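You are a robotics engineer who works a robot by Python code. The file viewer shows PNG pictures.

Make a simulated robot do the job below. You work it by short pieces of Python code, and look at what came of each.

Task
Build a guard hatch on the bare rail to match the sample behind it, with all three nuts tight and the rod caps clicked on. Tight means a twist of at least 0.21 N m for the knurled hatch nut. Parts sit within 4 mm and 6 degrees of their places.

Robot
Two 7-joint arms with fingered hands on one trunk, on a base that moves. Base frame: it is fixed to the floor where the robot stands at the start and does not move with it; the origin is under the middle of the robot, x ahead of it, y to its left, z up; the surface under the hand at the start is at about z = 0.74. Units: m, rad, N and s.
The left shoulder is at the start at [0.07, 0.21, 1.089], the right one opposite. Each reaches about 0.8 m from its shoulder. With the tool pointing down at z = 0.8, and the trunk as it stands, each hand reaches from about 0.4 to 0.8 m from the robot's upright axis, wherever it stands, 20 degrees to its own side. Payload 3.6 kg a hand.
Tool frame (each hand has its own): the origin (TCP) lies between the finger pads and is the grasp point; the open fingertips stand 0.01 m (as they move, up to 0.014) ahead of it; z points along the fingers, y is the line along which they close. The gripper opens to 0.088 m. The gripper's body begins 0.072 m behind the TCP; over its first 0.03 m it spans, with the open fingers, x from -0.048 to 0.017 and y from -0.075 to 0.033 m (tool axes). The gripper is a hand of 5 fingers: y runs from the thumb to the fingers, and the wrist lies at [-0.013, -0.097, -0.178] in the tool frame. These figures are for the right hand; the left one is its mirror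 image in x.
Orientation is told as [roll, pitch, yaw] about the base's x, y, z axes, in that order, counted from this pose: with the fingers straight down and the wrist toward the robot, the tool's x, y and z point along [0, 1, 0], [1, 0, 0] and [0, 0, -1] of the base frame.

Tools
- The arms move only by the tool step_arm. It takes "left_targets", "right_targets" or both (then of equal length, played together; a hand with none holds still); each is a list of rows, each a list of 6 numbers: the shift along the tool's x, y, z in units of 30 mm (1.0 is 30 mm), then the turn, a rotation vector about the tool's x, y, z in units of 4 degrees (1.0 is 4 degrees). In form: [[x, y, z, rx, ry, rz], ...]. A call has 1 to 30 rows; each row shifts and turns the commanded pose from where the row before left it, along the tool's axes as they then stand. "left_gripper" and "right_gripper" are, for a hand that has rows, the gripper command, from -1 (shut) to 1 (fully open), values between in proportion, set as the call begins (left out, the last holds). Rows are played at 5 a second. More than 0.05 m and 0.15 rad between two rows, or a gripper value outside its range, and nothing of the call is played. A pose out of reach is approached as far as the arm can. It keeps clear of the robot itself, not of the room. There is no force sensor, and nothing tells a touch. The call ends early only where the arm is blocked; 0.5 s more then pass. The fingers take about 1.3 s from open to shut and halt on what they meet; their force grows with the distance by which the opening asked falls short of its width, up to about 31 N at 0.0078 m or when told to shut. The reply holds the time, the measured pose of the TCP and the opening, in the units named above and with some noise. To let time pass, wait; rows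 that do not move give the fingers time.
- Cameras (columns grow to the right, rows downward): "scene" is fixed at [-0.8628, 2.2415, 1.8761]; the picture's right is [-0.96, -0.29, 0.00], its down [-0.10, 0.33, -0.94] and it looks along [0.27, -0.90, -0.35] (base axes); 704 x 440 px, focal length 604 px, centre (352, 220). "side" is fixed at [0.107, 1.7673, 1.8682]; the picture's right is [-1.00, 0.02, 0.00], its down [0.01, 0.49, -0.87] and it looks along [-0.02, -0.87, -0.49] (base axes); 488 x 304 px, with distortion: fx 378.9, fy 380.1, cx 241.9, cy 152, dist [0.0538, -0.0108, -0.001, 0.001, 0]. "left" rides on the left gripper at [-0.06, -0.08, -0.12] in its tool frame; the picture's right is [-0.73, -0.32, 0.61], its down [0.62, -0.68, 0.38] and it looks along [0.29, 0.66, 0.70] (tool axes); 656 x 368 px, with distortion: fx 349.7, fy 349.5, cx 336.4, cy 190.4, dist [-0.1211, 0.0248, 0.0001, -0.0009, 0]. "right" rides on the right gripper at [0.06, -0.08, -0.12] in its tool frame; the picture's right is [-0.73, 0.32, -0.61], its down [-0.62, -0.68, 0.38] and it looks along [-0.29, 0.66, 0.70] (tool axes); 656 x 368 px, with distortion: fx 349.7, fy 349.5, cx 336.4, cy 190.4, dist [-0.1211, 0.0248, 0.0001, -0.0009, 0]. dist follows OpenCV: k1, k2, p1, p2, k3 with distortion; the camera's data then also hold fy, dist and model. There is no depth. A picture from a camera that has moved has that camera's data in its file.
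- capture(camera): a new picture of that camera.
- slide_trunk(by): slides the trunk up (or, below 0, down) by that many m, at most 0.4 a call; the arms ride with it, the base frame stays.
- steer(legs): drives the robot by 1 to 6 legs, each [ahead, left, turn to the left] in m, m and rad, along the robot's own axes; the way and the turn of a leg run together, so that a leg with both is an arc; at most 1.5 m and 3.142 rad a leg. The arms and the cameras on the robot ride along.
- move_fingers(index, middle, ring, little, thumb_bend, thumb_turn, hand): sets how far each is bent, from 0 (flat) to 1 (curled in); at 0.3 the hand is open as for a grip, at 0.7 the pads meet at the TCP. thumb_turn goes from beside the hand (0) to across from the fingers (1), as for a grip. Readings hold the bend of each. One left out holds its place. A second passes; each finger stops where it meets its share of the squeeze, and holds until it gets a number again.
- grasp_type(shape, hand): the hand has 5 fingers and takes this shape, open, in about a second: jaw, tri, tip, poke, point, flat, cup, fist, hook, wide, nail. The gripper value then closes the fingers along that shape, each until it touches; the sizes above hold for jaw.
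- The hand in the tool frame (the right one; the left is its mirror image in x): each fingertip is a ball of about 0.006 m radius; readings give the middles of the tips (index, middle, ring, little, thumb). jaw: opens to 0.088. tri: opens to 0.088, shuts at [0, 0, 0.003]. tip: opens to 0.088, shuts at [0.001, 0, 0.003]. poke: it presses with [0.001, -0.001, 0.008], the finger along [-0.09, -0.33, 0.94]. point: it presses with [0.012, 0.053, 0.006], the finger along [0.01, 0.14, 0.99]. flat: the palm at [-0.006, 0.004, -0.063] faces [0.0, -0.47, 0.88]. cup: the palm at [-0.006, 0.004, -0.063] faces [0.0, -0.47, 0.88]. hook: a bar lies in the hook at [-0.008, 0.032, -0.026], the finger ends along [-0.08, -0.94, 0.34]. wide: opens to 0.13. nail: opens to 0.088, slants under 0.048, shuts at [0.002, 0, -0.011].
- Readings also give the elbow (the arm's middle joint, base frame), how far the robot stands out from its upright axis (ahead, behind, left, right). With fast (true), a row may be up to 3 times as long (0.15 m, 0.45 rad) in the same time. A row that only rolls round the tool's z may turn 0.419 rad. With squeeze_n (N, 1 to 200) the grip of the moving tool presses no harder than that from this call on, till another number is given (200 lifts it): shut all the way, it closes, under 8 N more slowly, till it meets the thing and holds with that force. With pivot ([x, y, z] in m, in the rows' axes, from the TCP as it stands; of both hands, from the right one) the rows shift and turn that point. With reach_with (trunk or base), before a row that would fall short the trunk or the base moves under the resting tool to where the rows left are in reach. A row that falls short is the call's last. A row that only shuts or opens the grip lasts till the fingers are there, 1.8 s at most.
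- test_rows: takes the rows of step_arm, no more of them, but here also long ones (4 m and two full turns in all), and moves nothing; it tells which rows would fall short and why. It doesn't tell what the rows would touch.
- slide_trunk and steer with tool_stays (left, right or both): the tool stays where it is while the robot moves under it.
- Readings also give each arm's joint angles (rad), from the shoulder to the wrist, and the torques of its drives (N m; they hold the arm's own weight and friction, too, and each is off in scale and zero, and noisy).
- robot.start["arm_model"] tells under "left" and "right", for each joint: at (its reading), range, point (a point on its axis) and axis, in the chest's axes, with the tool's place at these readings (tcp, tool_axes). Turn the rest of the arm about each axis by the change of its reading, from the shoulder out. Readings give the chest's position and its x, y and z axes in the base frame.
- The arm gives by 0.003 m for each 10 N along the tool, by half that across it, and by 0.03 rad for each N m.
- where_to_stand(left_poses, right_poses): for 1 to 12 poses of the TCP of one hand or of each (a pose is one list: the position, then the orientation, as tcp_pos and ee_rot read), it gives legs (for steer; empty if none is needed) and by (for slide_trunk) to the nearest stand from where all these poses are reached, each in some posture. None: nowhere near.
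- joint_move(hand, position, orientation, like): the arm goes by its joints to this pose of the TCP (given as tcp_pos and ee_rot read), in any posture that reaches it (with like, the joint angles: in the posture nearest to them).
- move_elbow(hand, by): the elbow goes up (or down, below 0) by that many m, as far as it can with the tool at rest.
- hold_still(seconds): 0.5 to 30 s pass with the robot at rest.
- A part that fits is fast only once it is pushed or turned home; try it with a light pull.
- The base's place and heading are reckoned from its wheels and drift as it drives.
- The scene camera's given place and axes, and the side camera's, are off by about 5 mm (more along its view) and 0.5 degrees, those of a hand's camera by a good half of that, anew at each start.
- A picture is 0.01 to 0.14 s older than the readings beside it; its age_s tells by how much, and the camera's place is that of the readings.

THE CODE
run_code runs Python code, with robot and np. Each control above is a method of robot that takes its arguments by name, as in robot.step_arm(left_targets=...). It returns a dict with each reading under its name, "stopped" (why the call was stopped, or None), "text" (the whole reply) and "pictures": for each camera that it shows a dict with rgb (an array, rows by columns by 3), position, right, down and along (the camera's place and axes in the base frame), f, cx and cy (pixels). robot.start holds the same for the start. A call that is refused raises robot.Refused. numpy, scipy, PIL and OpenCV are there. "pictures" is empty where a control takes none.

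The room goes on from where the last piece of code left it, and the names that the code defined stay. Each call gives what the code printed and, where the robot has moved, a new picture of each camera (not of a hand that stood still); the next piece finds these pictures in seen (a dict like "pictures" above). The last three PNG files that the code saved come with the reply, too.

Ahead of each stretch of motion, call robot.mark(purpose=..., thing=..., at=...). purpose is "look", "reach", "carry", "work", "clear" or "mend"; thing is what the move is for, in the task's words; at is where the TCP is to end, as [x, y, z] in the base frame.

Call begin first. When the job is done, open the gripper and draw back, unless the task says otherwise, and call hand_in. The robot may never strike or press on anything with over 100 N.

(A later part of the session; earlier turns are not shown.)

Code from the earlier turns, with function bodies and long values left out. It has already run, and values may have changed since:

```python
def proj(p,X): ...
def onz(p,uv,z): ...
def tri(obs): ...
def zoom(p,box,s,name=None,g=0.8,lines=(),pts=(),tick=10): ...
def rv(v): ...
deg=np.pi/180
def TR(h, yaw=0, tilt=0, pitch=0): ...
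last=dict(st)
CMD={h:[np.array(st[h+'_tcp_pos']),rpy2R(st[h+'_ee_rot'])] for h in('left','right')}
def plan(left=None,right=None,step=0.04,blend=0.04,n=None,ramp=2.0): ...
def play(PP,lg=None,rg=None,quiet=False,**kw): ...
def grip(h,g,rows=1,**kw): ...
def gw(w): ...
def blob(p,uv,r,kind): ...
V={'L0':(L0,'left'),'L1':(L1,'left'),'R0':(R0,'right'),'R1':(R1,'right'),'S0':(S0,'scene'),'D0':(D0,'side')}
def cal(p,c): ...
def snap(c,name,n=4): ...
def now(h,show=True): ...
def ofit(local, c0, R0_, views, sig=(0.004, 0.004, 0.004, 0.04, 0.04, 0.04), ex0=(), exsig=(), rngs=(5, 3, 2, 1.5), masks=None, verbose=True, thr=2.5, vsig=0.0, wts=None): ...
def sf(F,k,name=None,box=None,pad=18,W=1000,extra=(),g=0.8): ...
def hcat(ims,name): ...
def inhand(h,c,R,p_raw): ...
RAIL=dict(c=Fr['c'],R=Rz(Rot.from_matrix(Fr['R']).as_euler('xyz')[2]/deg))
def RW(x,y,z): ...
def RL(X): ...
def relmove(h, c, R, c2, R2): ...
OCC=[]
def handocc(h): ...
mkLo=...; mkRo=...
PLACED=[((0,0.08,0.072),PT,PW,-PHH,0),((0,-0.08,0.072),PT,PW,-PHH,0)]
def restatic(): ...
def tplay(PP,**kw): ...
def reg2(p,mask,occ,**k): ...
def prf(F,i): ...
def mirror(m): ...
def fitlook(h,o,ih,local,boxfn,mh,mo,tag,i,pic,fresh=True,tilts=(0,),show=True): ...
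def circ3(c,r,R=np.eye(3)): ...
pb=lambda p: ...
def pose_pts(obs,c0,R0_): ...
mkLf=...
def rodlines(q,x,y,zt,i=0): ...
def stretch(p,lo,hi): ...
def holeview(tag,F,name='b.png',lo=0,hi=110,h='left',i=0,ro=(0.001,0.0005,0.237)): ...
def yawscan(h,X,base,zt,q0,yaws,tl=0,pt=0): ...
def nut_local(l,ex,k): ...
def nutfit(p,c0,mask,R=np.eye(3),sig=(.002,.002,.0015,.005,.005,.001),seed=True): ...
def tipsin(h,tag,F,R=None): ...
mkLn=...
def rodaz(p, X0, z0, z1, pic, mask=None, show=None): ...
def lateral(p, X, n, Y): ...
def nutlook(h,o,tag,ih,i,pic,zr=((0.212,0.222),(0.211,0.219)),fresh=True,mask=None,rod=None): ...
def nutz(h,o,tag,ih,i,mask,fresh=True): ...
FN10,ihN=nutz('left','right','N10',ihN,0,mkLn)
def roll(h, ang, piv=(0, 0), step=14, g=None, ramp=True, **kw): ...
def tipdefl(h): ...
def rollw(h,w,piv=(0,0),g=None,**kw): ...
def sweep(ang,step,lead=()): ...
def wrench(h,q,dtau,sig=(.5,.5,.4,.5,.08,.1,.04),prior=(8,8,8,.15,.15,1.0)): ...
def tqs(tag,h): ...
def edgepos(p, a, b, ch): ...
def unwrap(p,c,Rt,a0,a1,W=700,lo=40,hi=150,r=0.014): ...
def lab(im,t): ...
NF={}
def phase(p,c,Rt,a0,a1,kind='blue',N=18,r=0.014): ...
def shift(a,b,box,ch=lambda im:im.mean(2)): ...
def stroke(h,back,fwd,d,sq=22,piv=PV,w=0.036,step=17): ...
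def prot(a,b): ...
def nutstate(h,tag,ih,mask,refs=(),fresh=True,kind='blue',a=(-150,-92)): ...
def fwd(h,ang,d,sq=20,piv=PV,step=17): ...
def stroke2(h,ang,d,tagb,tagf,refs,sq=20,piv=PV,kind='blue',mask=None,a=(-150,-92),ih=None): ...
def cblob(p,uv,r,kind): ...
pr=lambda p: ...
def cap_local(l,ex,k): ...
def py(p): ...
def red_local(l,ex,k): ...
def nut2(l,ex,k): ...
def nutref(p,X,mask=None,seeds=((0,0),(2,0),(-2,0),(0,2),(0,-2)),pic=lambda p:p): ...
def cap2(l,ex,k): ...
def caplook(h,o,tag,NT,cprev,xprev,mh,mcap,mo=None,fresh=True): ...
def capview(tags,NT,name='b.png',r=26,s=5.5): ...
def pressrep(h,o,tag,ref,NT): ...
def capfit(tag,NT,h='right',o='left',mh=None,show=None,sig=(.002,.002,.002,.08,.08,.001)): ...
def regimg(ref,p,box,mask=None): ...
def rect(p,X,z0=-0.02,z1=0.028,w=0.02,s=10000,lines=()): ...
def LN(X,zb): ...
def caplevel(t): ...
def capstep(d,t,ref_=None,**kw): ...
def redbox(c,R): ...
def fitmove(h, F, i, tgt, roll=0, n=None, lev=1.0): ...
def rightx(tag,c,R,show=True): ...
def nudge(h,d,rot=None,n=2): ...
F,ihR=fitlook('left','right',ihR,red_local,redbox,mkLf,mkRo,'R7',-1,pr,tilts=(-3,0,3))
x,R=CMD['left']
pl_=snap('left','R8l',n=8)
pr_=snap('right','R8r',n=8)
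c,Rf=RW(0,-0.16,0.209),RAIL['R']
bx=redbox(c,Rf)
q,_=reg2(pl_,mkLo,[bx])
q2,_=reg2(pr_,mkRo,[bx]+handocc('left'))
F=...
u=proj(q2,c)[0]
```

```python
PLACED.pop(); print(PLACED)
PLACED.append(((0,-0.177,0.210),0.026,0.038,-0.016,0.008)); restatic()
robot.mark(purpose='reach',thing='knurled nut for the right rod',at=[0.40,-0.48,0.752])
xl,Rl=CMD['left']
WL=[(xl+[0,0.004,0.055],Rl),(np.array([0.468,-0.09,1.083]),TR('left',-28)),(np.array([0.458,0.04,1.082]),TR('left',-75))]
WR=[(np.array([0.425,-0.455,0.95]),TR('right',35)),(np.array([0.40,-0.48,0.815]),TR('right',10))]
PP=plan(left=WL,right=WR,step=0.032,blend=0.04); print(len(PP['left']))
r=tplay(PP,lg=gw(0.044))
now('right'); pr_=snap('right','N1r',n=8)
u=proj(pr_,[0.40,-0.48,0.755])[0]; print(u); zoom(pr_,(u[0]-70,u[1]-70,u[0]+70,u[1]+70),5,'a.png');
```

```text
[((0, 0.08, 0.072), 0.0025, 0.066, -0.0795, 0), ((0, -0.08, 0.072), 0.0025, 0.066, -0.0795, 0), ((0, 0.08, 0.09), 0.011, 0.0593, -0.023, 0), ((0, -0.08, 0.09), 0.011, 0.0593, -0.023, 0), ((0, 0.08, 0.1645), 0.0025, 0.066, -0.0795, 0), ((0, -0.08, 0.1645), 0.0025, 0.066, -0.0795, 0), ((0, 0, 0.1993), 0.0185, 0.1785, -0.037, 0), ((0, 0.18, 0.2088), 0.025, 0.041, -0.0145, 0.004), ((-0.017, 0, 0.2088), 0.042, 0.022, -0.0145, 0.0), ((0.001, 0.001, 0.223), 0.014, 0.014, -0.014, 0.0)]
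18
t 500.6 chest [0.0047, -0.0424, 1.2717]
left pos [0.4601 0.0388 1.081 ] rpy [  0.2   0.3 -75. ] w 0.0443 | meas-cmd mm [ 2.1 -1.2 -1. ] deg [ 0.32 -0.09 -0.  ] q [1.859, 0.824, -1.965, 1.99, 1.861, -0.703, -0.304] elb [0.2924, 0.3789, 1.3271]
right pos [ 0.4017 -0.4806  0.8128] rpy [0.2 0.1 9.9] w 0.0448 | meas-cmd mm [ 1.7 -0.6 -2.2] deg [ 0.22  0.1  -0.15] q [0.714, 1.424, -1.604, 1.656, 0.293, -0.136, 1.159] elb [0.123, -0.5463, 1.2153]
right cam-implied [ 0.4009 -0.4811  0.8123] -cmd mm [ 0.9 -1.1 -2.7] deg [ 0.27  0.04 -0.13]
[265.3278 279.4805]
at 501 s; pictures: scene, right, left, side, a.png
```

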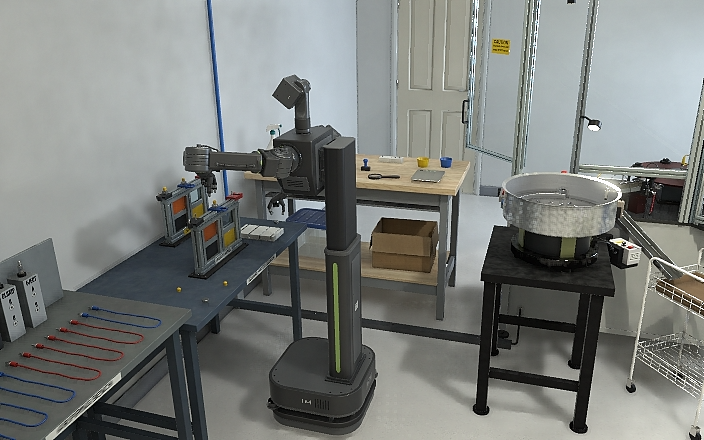

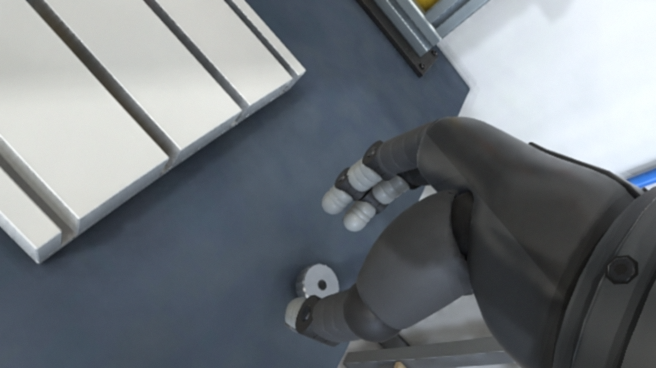

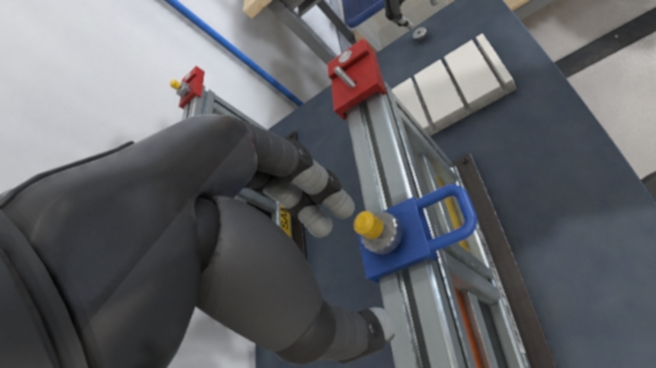

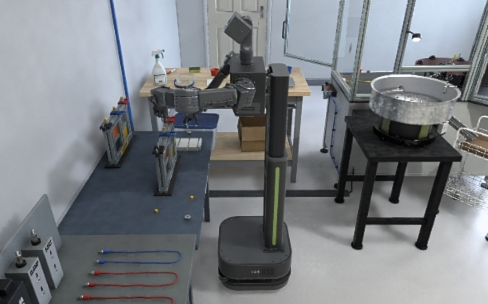

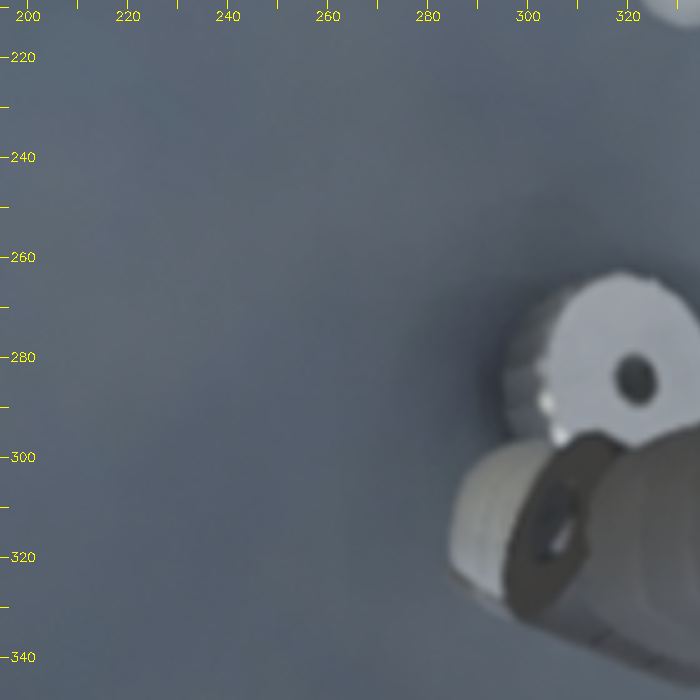

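```python
pl_=snap('left','N1l',n=12)
uv=blob(pr_,(322,284),6,'dark'); X=onz(pr_,uv,0.755); print(uv,X)
ul=blob(pl_,(419.5,33.5),3,'dark'); print(ul,onz(pl_,ul,0.755),tri([(pr_,uv),(pl_,ul)]))
mkRn=mirror(mkLn)
OCC[:]=[]; FN=nutfit(pr_,X,mkRn,sig=(.002,.002,.001,.005,.005,.001))
hcat([sf(FN,0,W=500),zoom(pl_,(395,10,445,60),10,pts=[X])],'a.png')
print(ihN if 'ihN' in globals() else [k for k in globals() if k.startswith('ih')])
```

```text
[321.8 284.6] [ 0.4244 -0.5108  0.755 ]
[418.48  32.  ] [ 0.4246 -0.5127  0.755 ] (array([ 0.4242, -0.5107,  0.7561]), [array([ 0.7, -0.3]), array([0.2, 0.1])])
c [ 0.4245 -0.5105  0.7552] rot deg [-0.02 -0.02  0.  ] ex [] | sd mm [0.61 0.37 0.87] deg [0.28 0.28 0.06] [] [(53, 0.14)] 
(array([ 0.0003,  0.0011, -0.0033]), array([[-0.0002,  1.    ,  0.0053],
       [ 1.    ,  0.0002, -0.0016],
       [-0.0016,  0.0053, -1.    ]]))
at 501 s; pictures: a.png
```

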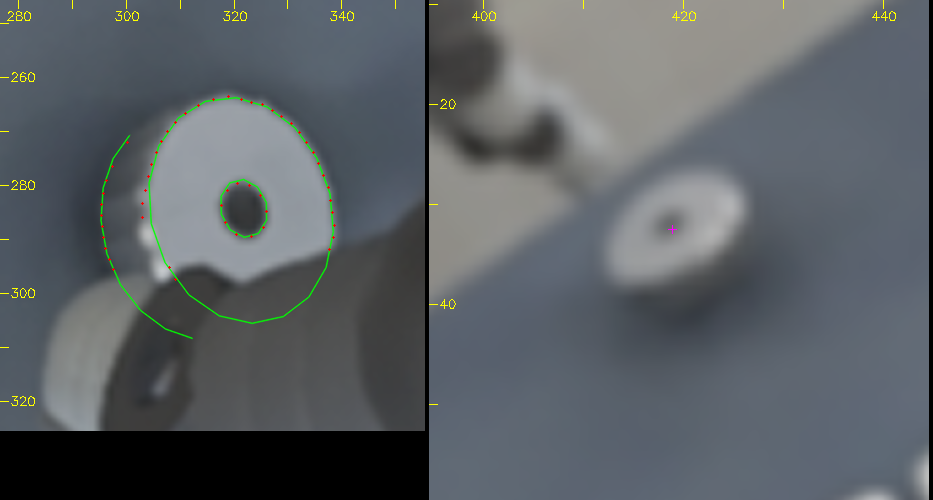

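```python
ihNr=(np.array([-0.0003,0.0011,-0.003]),None)
Rt=TR('right',10); xt=FN['c']-Rt@ihNr[0]
robot.mark(purpose='reach',thing='knurled nut for the right rod',at=[float(v) for v in xt])
off=np.array([0.001,-0.001,-0.002])
tplay(plan(right=[(xt-off+[0,0,0.035],Rt),(xt-off+[0,0,0.007],Rt)],step=0.018,blend=0.02))
x,R=now('right'); pr_=snap('right','N2r',n=8); FN=nutfit(pr_,FN['c'],mkRn,sig=(.002,.002,.001,.005,.005,.001)); print('nut in hand',R.T@(FN['c']-x)*1e3); print(last['right_fingertips'],last['right_joint torques'])
sf(FN,0,'a.png',W=500,pad=40);
```

```text
t 502.5 chest [0.0048, -0.0423, 1.2717]
right pos [ 0.4231 -0.5094  0.7573] rpy [ 0.2  0.1 10. ] w 0.0448 | meas-cmd mm [ 0.7  0.  -3.9] deg [ 0.22  0.1  -0.03] q [0.686, 1.237, -1.63, 1.309, 0.407, 0.035, 1.052] elb [0.1545, -0.5271, 1.1732]
right cam-implied [ 0.4235 -0.5084  0.757 ] -cmd mm [ 1.2  1.  -4.2] deg [ 0.21  0.   -0.08]
c [ 0.4243 -0.5095  0.7561] rot deg [-0.02 -0.02  0.  ] ex [] | sd mm [0.43 0.25 0.61] deg [0.28 0.27 0.06] [] [(110, 0.18)] 
nut in hand [-1.1892  0.5868  0.9064]
[[0.0069, 0.0281, 0.0043], [-0.0076, 0.029, 0.0028], [-0.0208, -0.0058, -0.0458], [-0.0296, -0.0065, -0.0524], [-0.0009, -0.0292, 0.0034]] [4.34, 7.63, 4.94, -0.34, 0.0, 0.14, 0.02]
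at 502 s; pictures: scene, right, side, a.png
```

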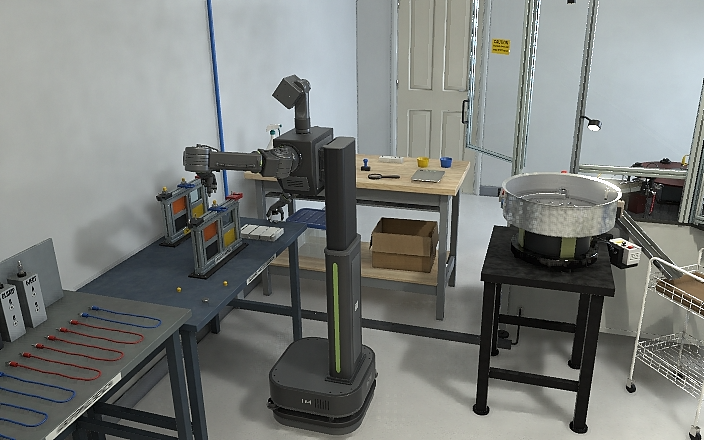

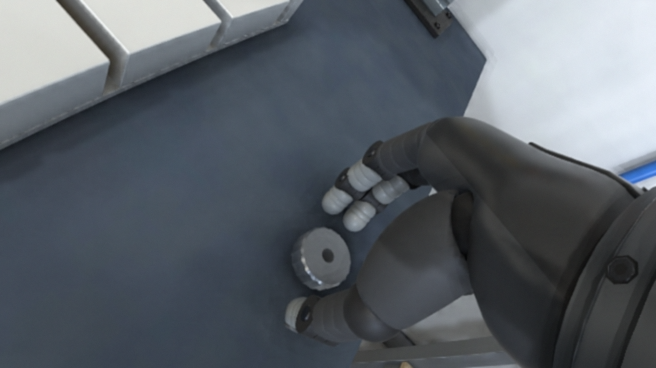

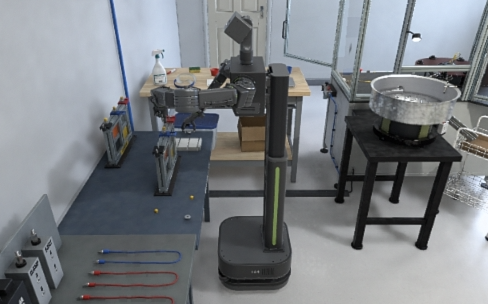

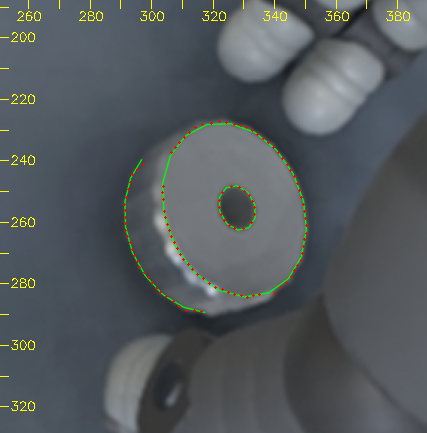

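```python
x,R=CMD['right']; d=R@[-0.0006,0,0.0034]
play({'right':[(x+d*0.7,R),(x+d,R)]},quiet=True)
grip('right',-1,squeeze_n=12,quiet=True)
robot.mark(purpose='carry',thing='knurled nut for the right rod',at=[0.476,-0.167,1.013])
x,R=CMD['right']
play({'right':[(x+[0,0,z],R) for z in(0.005,0.015,0.03)]})
x,R=now('right'); pr_=snap('right','N3r',n=8); FN=nutfit(pr_,x+R@ihNr[0],mkRn,sig=(.001,.001,.001,.04,.04,.001)); ihNr=inhand('right',FN['c'],FN['R'],V['N3r'][0]); print(ihNr); print(last['right_fingertips'])
sf(FN,0,'a.png',W=500,pad=40);
```

```text
t 506.2 chest [0.0048, -0.0423, 1.2717]
right pos [ 0.4249 -0.5102  0.7847] rpy [ 0.1  0.  10. ] w 0.0179 | meas-cmd mm [ 2.4 -0.2 -3.1] deg [ 0.11  0.02 -0.03] q [0.853, 1.309, -1.785, 1.41, 0.408, 0.005, 1.087] elb [0.1515, -0.5422, 1.1992]
right cam-implied [ 0.4235 -0.5096  0.7851] -cmd mm [ 1.   0.4 -2.7] deg [ 0.14 -0.01 -0.11]
c [ 0.422  -0.5081  0.7881] rot deg [-1.27  1.28 -0.01] ex [] | sd mm [0.54 0.29 0.7 ] deg [1.29 1.05 0.06] [] [(96, 0.23)] 
(array([ 0.0017, -0.0012, -0.003 ]), array([[-0.1721,  0.9849,  0.0202],
       [ 0.9848,  0.1715,  0.0265],
       [ 0.0226,  0.0245, -0.9994]]))
[[0.0067, 0.0154, 0.004], [-0.0085, 0.0154, 0.0035], [-0.0214, -0.0057, -0.0537], [-0.0295, -0.0054, -0.0588], [-0.0003, -0.0177, 0.0028]]
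at 506 s; pictures: scene, right, side, a.png
```

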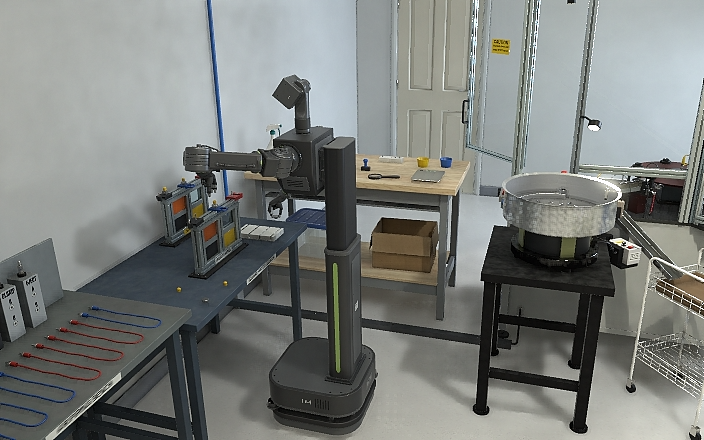

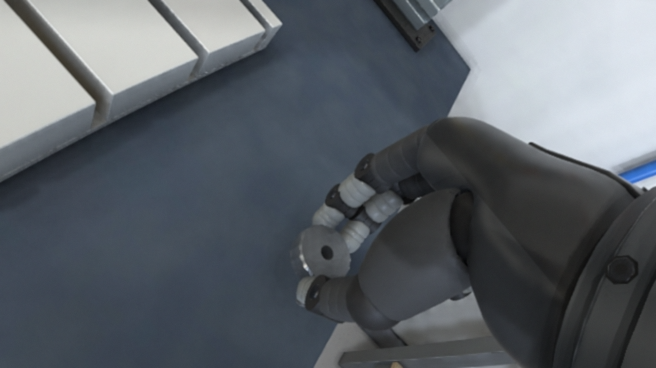

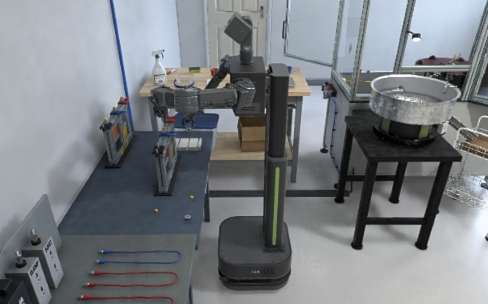

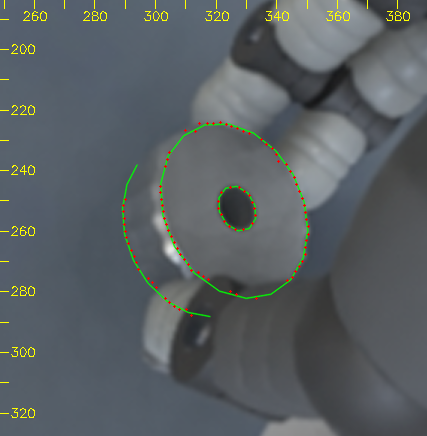

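```python
Rt=TR('right',60); xt=RW(0.001,-0.159,0.2615)-Rt@ihNr[0]-np.array([0.002,-0.001,-0.0015])
x,R=CMD['right']
PP=plan(right=[(np.array([0.43,-0.47,0.90]),TR('right',20)),(np.array([0.465,-0.28,1.06]),TR('right',48)),(xt+[0,0,0.012],Rt),(xt,Rt)],step=0.036,blend=0.05); print(len(PP['right']))
tplay(PP)
now('right'); pr_=snap('right','N4r',n=10); pl_=snap('left','N4l',n=10)
ims=[]
for pp,r in((pr_,55),(pl_,35)):
    u=proj(pp,RW(0,-0.16,0.235))[0]; ims.append(zoom(pp,(u[0]-r,u[1]-r,u[0]+r,u[1]+r),300/r))
hcat(ims,'b.png')
F,ih_=nutlook('right','left','N4',ihNr,-1,pr,fresh=False,mask=mkRn,zr=((0.213,0.228),(0.213,0.228)))
```

```text
16
t 510.8 chest [0.0057, -0.0415, 1.273]
right pos [ 0.4785 -0.1652  1.0463] rpy [ 0.1  0.1 60.2] w 0.019 | meas-cmd mm [ 1.9 -0.5 -2.1] deg [-0.02  0.08  0.16] q [1.319, 0.99, -1.422, 2.025, 1.431, -0.93, -0.021] elb [0.262, -0.4905, 1.2289]
right cam-implied [ 0.4785 -0.1665  1.048 ] -cmd mm [ 1.8 -1.7 -0.4] deg [-0.04  0.12  0.19]
c [ 0.4756 -0.1661  1.0511] rot deg [-2.72  0.75 50.25] ex [] | sd mm [0.45 0.26 0.64] deg [1.33 0.93 0.06] [] [(106, 0.23)] 
  rod edges mm -5.81 0.53 width 6.34
  rod edges mm -0.04 6.35 width 6.39
nut top rel rod mm [-3.19  2.36] hub [-2.79  1.77] z top 262.7 tilt [-2.7  0.8] [-2.5  0.7]
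in hand [ 2.7 -1.1 -3.1] change deg [-0.4 -1.5  0. ]
at 511 s; pictures: scene, right, side, b.png, a.png
```

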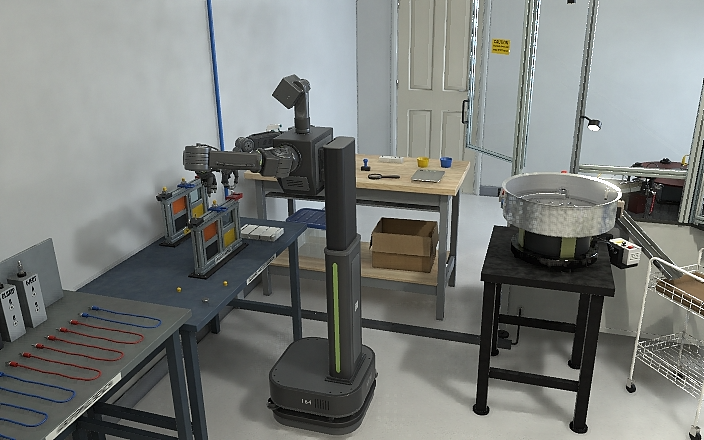

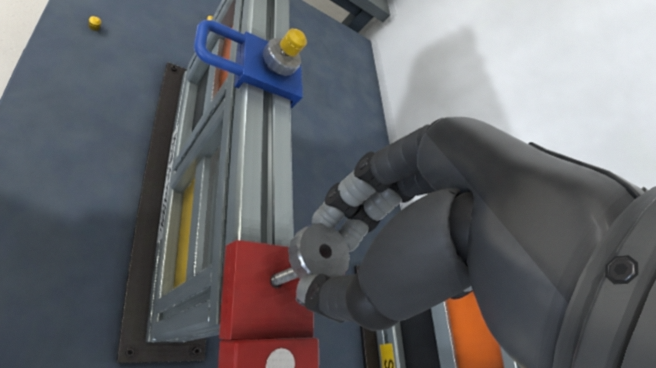

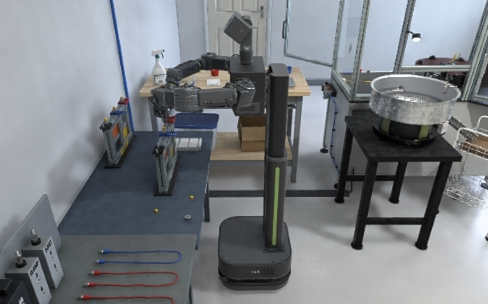

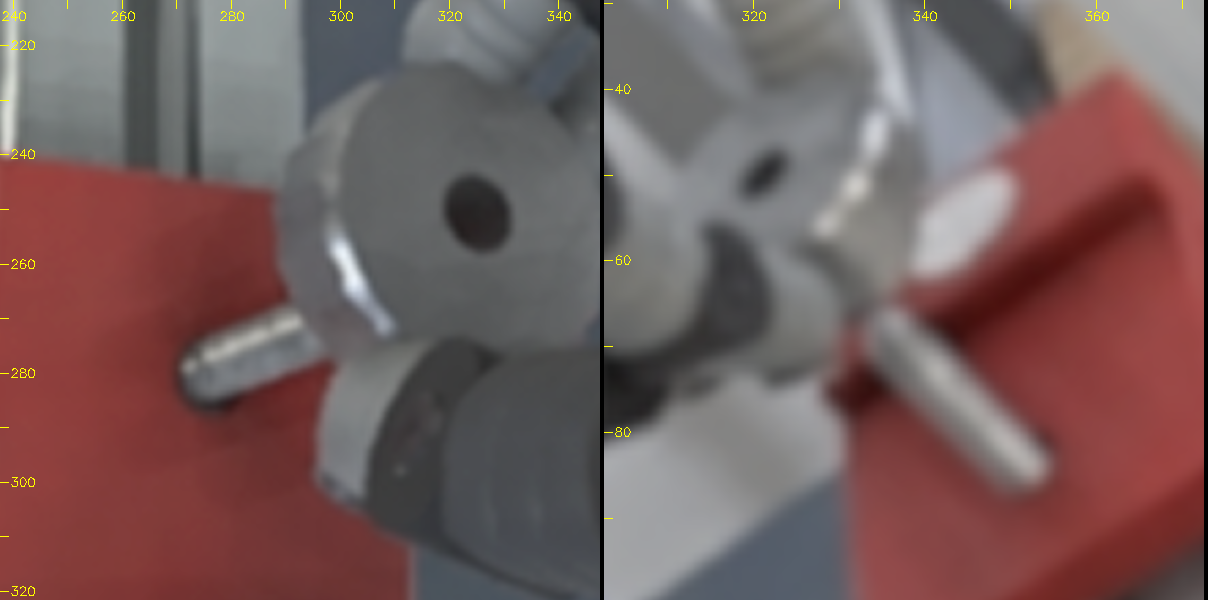

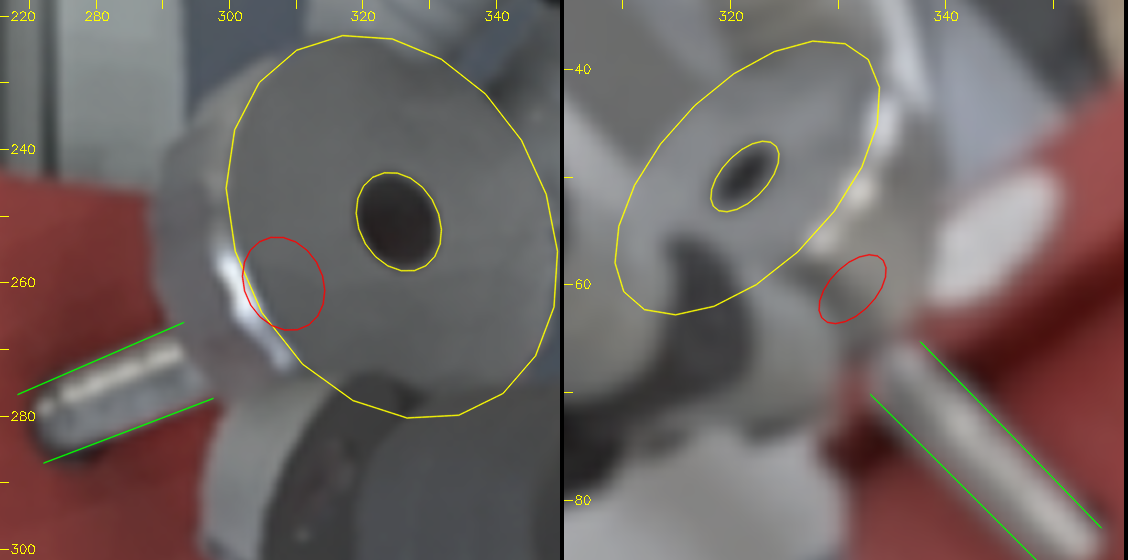

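```python
def nutmove(h,F,tgt,z,lev=0.8,n=None):
    a=F['R'][:,2]; w=np.cross(a,[0,0,1.0])*lev; R2=rv(w)@F['R']; hb=R2@[0,0,-0.0145]
    c2=F['c']+np.r_[np.array(tgt)/1e3-hb[:2]-F['top'],z/1e3-F['z']]
    x,R=relmove(h,F['c'],F['R'],c2,R2); d=np.linalg.norm(x-CMD[h][0]); print('move mm',np.round((x-CMD[h][0])*1e3,1),'rot',np.round(w/deg,1))
    return play(plan(**{h:[(x,R)]},n=n or max(2,int(np.ceil(d/0.005))+1),ramp=1.0))
ihNr=ih_
nutmove('right',F,(0,0),255)
F,ihNr=nutlook('right','left','N5',ihNr,-1,pr,mask=mkRn,zr=((0.213,0.222),(0.213,0.224))); print(last['right_joint torques'],last['right_fingertips'])
```

```text
move mm [ 3.1 -2.2 -7.7] rot [ 1.9  1.3 -0. ]
t 511.7 chest [0.0059, -0.0413, 1.273]
right pos [ 0.4813 -0.1676  1.0396] rpy [ 1.8 -1.3 60. ] w 0.019 | meas-cmd mm [ 1.6 -0.7 -1.1] deg [ 0.13 -0.38  0.06] q [1.29, 0.997, -1.417, 1.99, 1.477, -0.892, -0.077] elb [0.2615, -0.494, 1.2251]
right cam-implied [ 0.483  -0.1673  1.0398] -cmd mm [ 3.3 -0.4 -0.9] deg [ 0.11 -0.28  0.18]
c [ 0.4801 -0.167   1.0431] rot deg [-1.25 -0.06 50.26] ex [] | sd mm [0.44 0.29 0.64] deg [1.33 0.91 0.06] [] [(101, 0.22)] 
  rod edges mm -5.2 1.41 width 6.61
  rod edges mm 0.09 6.42 width 6.32
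nut top rel rod mm [0.87 0.12] hub [ 1.13 -0.07] z top 254.6 tilt [-1.2 -0.1] [-1.1 -0.1]
in hand [ 2.7 -1.2 -3.2] change deg [ 0.2 -0.5 -0. ]
[7.56, 1.16, 8.29, 0.48, 0.12, 0.39, 0.03] [[0.0086, 0.0149, 0.0039], [-0.0076, 0.0133, 0.0031], [-0.0206, -0.0047, -0.0554], [-0.0312, -0.0053, -0.0587], [0.0003, -0.0182, 0.0027]]
at 512 s; pictures: scene, right, side, a.png
```

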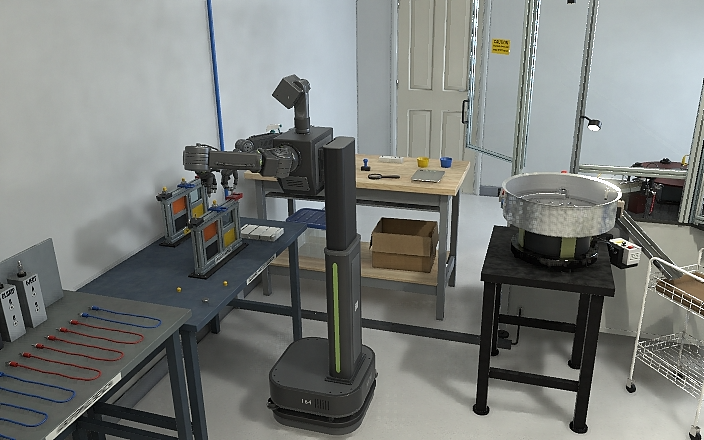

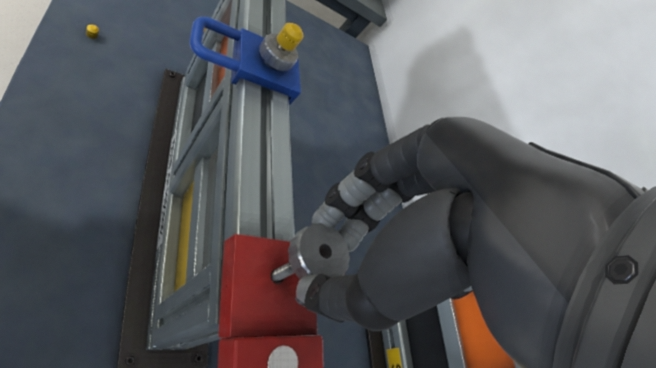

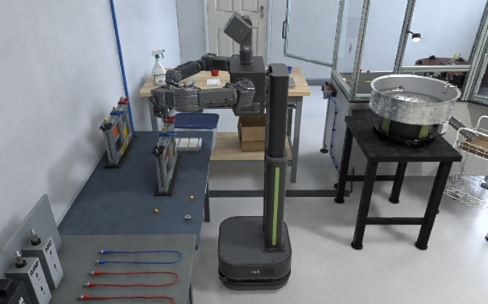

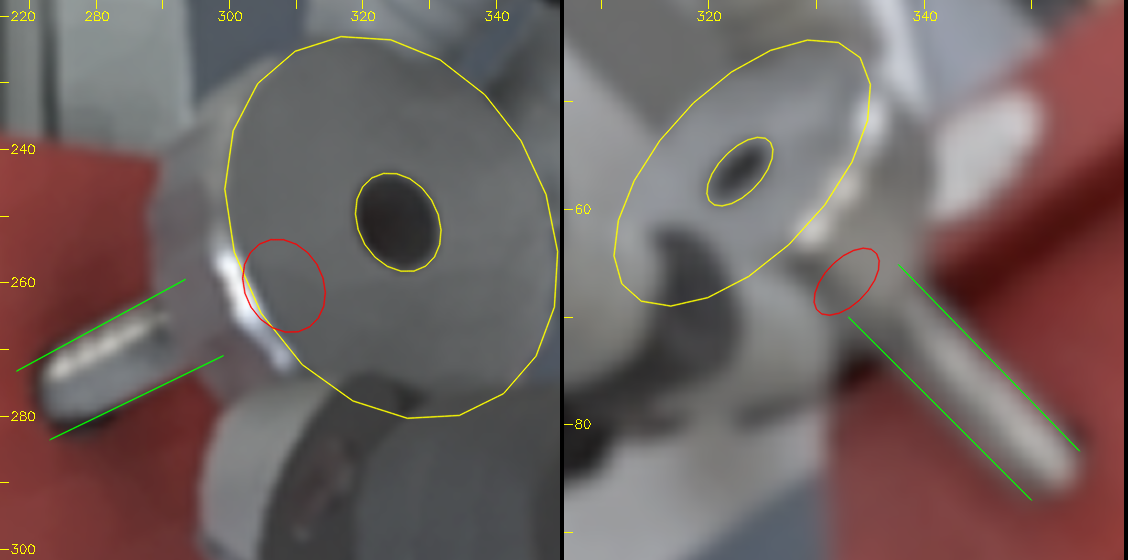

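```python
nudge('right',(-0.6,0,-7),n=3)
F,ihNr=nutlook('right','left','N6',ihNr,-1,pr,mask=mkRn,zr=((0.212,0.217),(0.213,0.220))); print(last['right_joint torques'],last['right_fingertips'])
wrench('right',last['right_joint angles'],tqs('N6r','right')-tqs('N5r','right'))
```

```text
t 512.7 chest [0.0058, -0.0414, 1.273]
right pos [ 0.4814 -0.1664  1.0319] rpy [ 1.9 -1.4 60.2] w 0.0191 | meas-cmd mm [ 2.3  0.5 -1.8] deg [ 0.31 -0.29  0.18] q [1.276, 0.995, -1.422, 1.988, 1.463, -0.88, -0.077] elb [0.2623, -0.4911, 1.2218]
right cam-implied [ 0.4822 -0.1665  1.0331] -cmd mm [ 3.1  0.4 -0.7] deg [ 0.21 -0.32  0.21]
c [ 0.4793 -0.1663  1.0362] rot deg [-1.25  0.   50.29] ex [] | sd mm [0.44 0.28 0.63] deg [1.32 0.9  0.06] [] [(104, 0.21)] 
  rod edges mm -5.27 1.37 width 6.64
  rod edges mm -0.18 6.19 width 6.36
nut top rel rod mm [-0.09  0.8 ] hub [0.15 0.6 ] z top 247.8 tilt [-1.3  0. ] [-1.1 -0.1]
in hand [ 2.7 -1.2 -3.1] change deg [ 0.2 -0.   0. ]
[7.35, 1.86, 7.77, 0.92, 0.0, 0.5, 0.1] [[0.0086, 0.0149, 0.0039], [-0.0076, 0.0133, 0.0031], [-0.0206, -0.0047, -0.0554], [-0.0312, -0.0053, -0.0587], [0.0003, -0.0182, 0.0027]]
hand exerts F [ 0.3  0.2 -1.1] M [ 0.04 -0.09 -0.15] sd [0.94 0.85 0.95 0.13 0.14 0.1 ]
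at 513 s; pictures: scene, right, side, a.png
```

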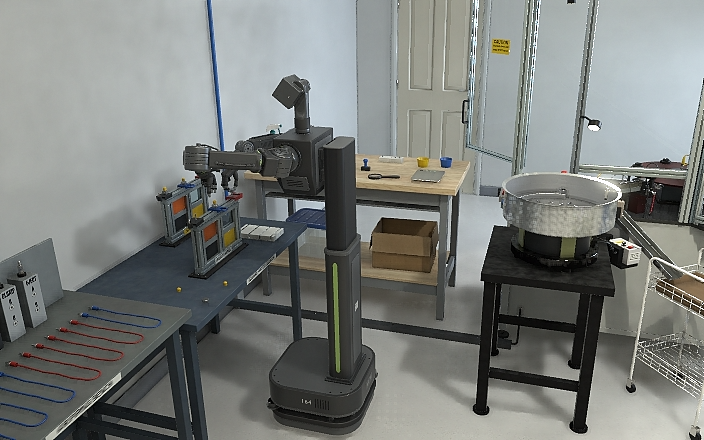

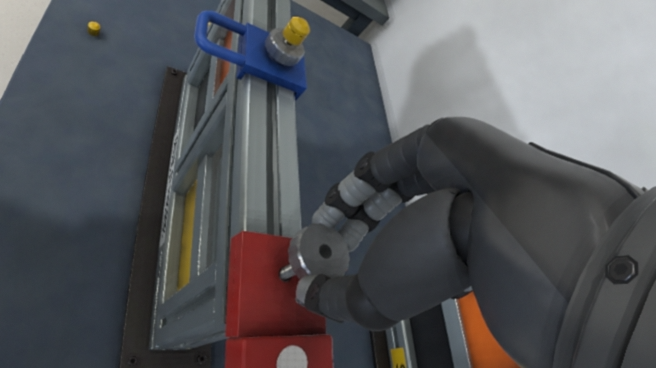

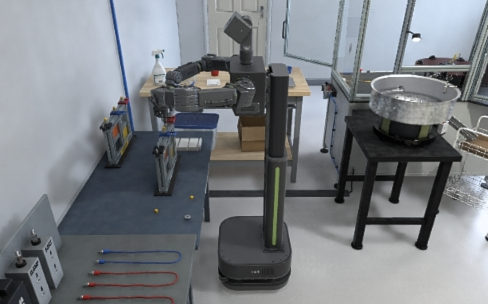

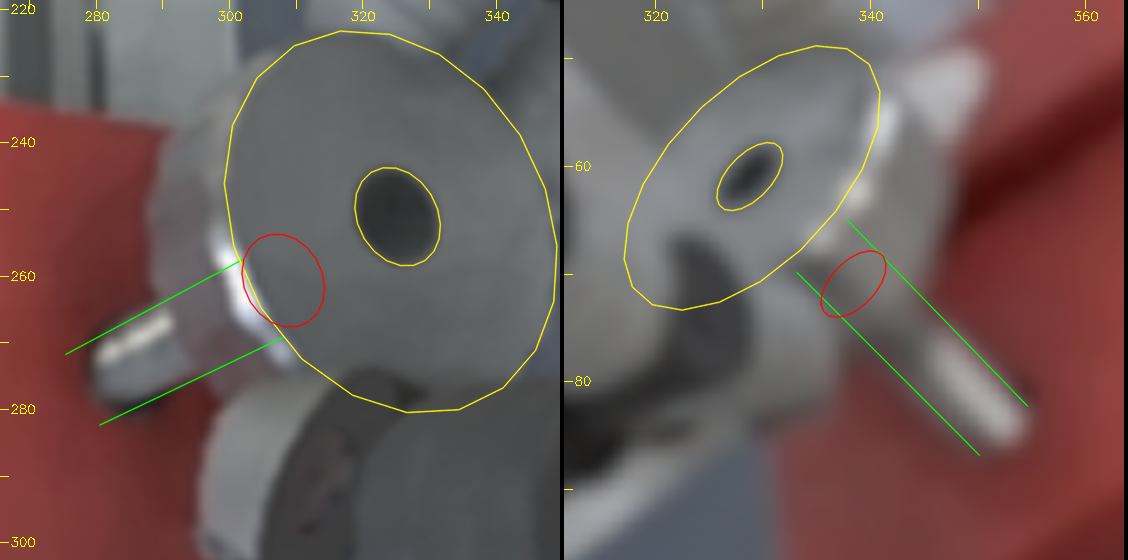

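```python
nudge('right',(0,-0.2,-6),n=2)
F,ih2=nutz('right',None,'N7',ihNr,-1,mkRn)
wrench('right',last['right_joint angles'],tqs('N7r','right')-tqs('N6r','right'))
ok=abs(ih2[0][2]-ihNr[0][2])<0.001 and np.hypot(*F['R'][:2,2])<4*deg and abs(last['right_joint torques'][2]-7.9)<1.2
print(ok)
if ok:
    nudge('right',(0,0,-13),n=4); F,ih2=nutz('right','left','N8',ihNr,-1,mkRn); wrench('right',last['right_joint angles'],tqs('N8r','right')-tqs('N6r','right'))
```

```text
t 513.4 chest [0.0058, -0.0414, 1.273]
right pos [ 0.481  -0.1664  1.0259] rpy [ 1.9 -1.2 60.1] w 0.0191 | meas-cmd mm [ 1.9  0.7 -1.8] deg [ 0.14 -0.25  0.12] q [1.264, 0.991, -1.428, 1.983, 1.45, -0.867, -0.08] elb [0.2566, -0.4897, 1.2185]
right cam-implied [ 0.4831 -0.1679  1.0254] -cmd mm [ 4.1 -0.8 -2.3] deg [ 0.09 -0.3   0.09]
nut [  4.8  -0.7 240. ] tilt [-0.9  0.8] in hand [ 2.7 -1.1 -3. ] tq [7.38, 1.02, 7.75, 0.59, 0.02, 0.51, 0.03]
hand exerts F [ 0.5  0.8 -0.5] M [-0.04  0.06  0.12] sd [0.95 0.85 0.96 0.13 0.14 0.1 ]
True
t 514.4 chest [0.0057, -0.0417, 1.2731]
right pos [ 0.4807 -0.1667  1.014 ] rpy [ 1.9 -1.3 60. ] w 0.0183 | meas-cmd mm [ 1.6  0.4 -0.7] deg [ 0.26 -0.26  0.06] q [1.239, 0.988, -1.436, 1.972, 1.433, -0.845, -0.087] elb [0.2604, -0.4905, 1.2151]
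right cam-implied [ 0.4812 -0.1663  1.0147] -cmd mm [ 2.1  0.8 -0.1] deg [ 0.16 -0.29  0.15]
nut [  3.    0.8 229.4] tilt [0.5 0.9] in hand [ 2.5 -1.  -3.2] tq [6.76, 0.81, 6.91, 0.75, 0.06, 0.39, 0.1]
hand exerts F [ 0.2  1.4 -2.3] M [-0.06  0.05  0.03] sd [0.95 0.85 0.97 0.13 0.14 0.1 ]
at 514 s; pictures: scene, right, side, a.png
```

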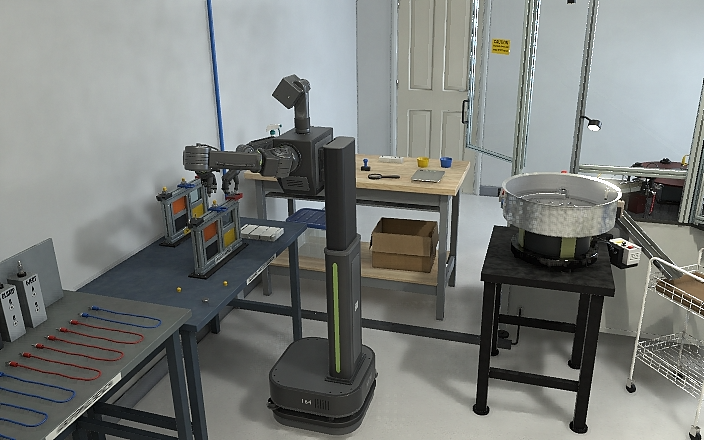

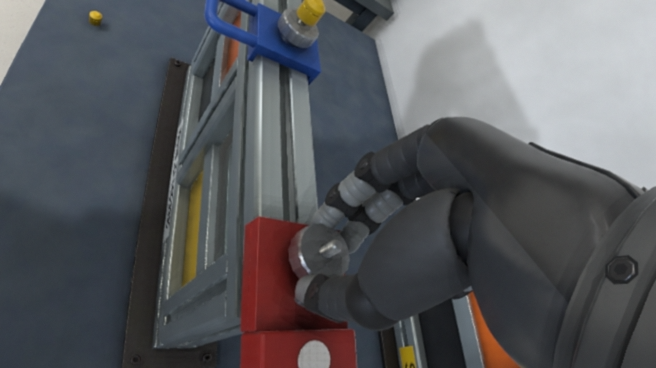

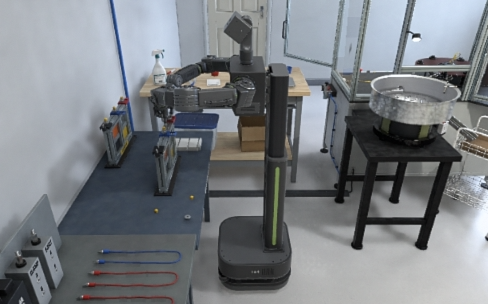

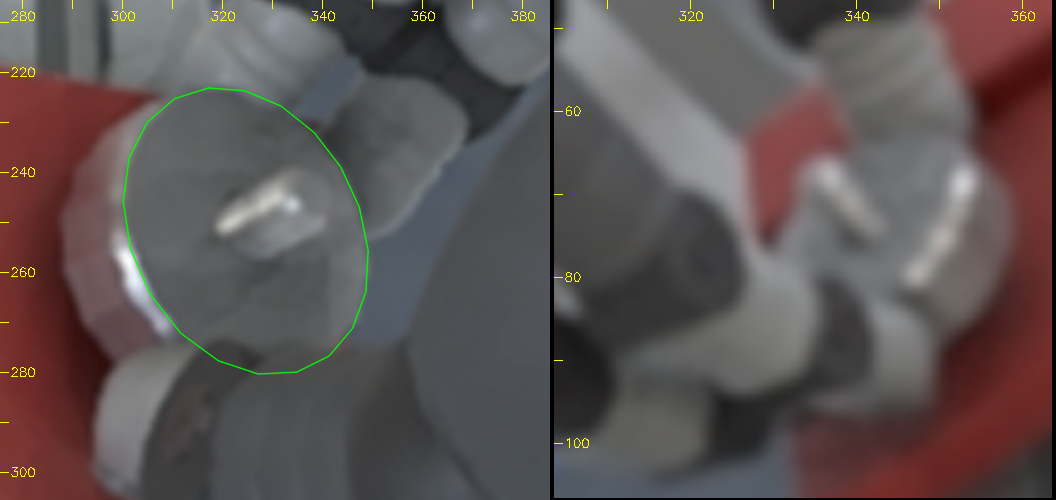

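```python
nudge('right',(0,-0.3,-3),n=2); F,ih2=nutz('right','left','N9',ihNr,-1,mkRn); wrench('right',last['right_joint angles'],tqs('N9r','right')-tqs('N6r','right')); print(last['right_fingertips'])
```

```text
t 515.2 chest [0.0037, -0.041, 1.2725]
right pos [ 0.4825 -0.1682  1.0128] rpy [ 1.8 -1.4 60.2] w 0.0192 | meas-cmd mm [ 3.4 -0.8  1.1] deg [ 0.23 -0.44  0.23] q [1.236, 0.984, -1.436, 1.965, 1.435, -0.841, -0.094] elb [0.2623, -0.4851, 1.2117]
right cam-implied [ 0.4815 -0.1661  1.0136] -cmd mm [2.4 1.3 1.8] deg [ 0.23 -0.4   0.22]
nut [  3.4   1.2 228.9] tilt [0.  0.7] in hand [ 2.5 -0.8 -3.7] tq [5.83, 1.0, 5.18, 0.07, -0.15, 0.18, -0.05]
hand exerts F [ 1.4  1.6 -6.3] M [-0.01  0.05  0.16] sd [0.95 0.85 0.97 0.13 0.14 0.1 ]
[[0.0059, 0.0158, 0.0029], [-0.0085, 0.0135, 0.0019], [-0.0206, -0.0047, -0.0554], [-0.0312, -0.0053, -0.0587], [-0.0009, -0.018, 0.0019]]
at 515 s; pictures: scene, side, a.png
```

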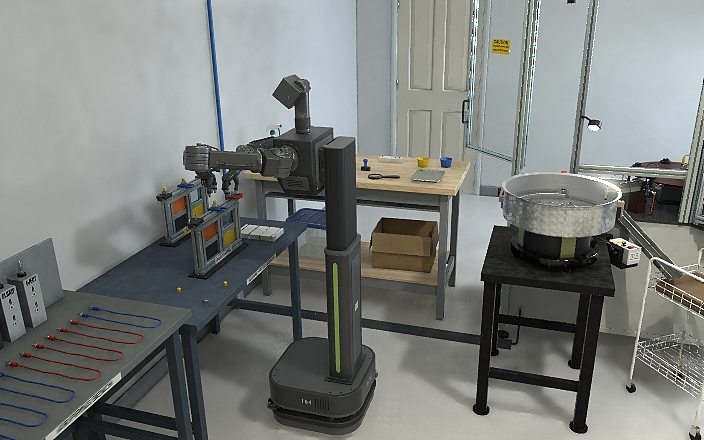

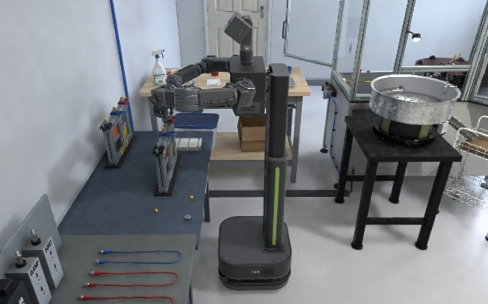

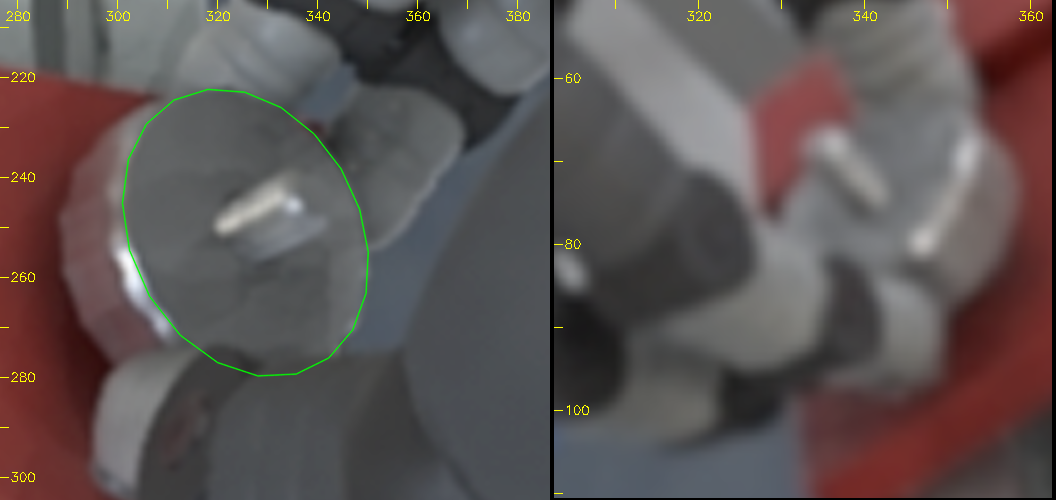

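```python
robot.mark(purpose='work',thing='knurled nut on the right rod: screw down',at=[0.479,-0.167,1.010])
x,R=CMD['right']; R2=TR('right',60); pv=np.array([0,-0.0005,0.003])
x2=x+R@pv-R2@pv+[0.0003,-0.0006,0.0018]
play({'right':[(x2,R2)]},quiet=True)
PVr=(-0.0003,-0.0005)
rollw('right',sweep(75,19),PVr); tipdefl('right')
aR=(92,150)
def nstate(h,tag,ih,mask,refs=(),kind='red',a=aR,o='left'):
    F=nutstate(h,tag,ih,mask,refs,kind=kind,a=a); print('     tilt',np.round(F['R'][:2,2]/deg,1),'rail xy',np.round(RL(F['c'])[:2]*1e3,1))
    if o: snap(o,tag+'o',n=10)
    return F
F=nstate('right','T1f',ihNr,mkRn)
def nshow(tags,i,name='a.png',o=True):
    ims=[]
    for t in tags:
        p=cal(*V[t]); u=proj(p,NF[t]['c'])[0]; a=zoom(p,(u[0]-50,u[1]-45,u[0]+45,u[1]+50),3.7,lines=[circ3(NF[t]['c'],0.0132)])
        if o:
            q=cal(*V[t+'o']); u=proj(q,RW(0,0.16*i,0.224))[0]; b_=zoom(q,(u[0]-33,u[1]-30,u[0]+27,u[1]+30),5.85); a=np.concatenate([a[:,:350],b_[:,:350]],0)
        ims.append(a)
    hcat(ims,name)
nshow(['T1f'],-1)
```

```text
t 517.6
right pos [ 0.4801 -0.1682  1.0122] rpy [  0.3   0.  -15.2] w 0.0177 | meas-cmd mm [ 0.2  0.1 -1.3] deg [ 0.28 -0.07 -0.18] q [1.662, 0.707, -1.96, 2.164, 0.794, -1.415, 1.894] elb [0.3237, -0.4275, 1.2845]
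tips [[8.5, 12.6, 3.3], [-8.7, 13.4, 2.9], [-4.3, -18.5, 3.4]] shear 4.2 bend [0.64, 0.65, 1.0, 1.0, 0.6, 1.0] tq [8.5, -0.93, 7.23, -1.17, -1.13, 0.23, 0.29]
T1f sc 78 yaw -15.1 phase hand 19.9 world 4.8 amp 0.36 res 0.13 in hand [ 0.8 -2.7 -4. ] z 227.3 tip angles [ 27. -31.  18.] tip z [7.3 6.9 7.4]
     tilt [0. 0.] rail xy [   2.7 -159.6]
at 518 s; pictures: scene, right, side, a.png
```

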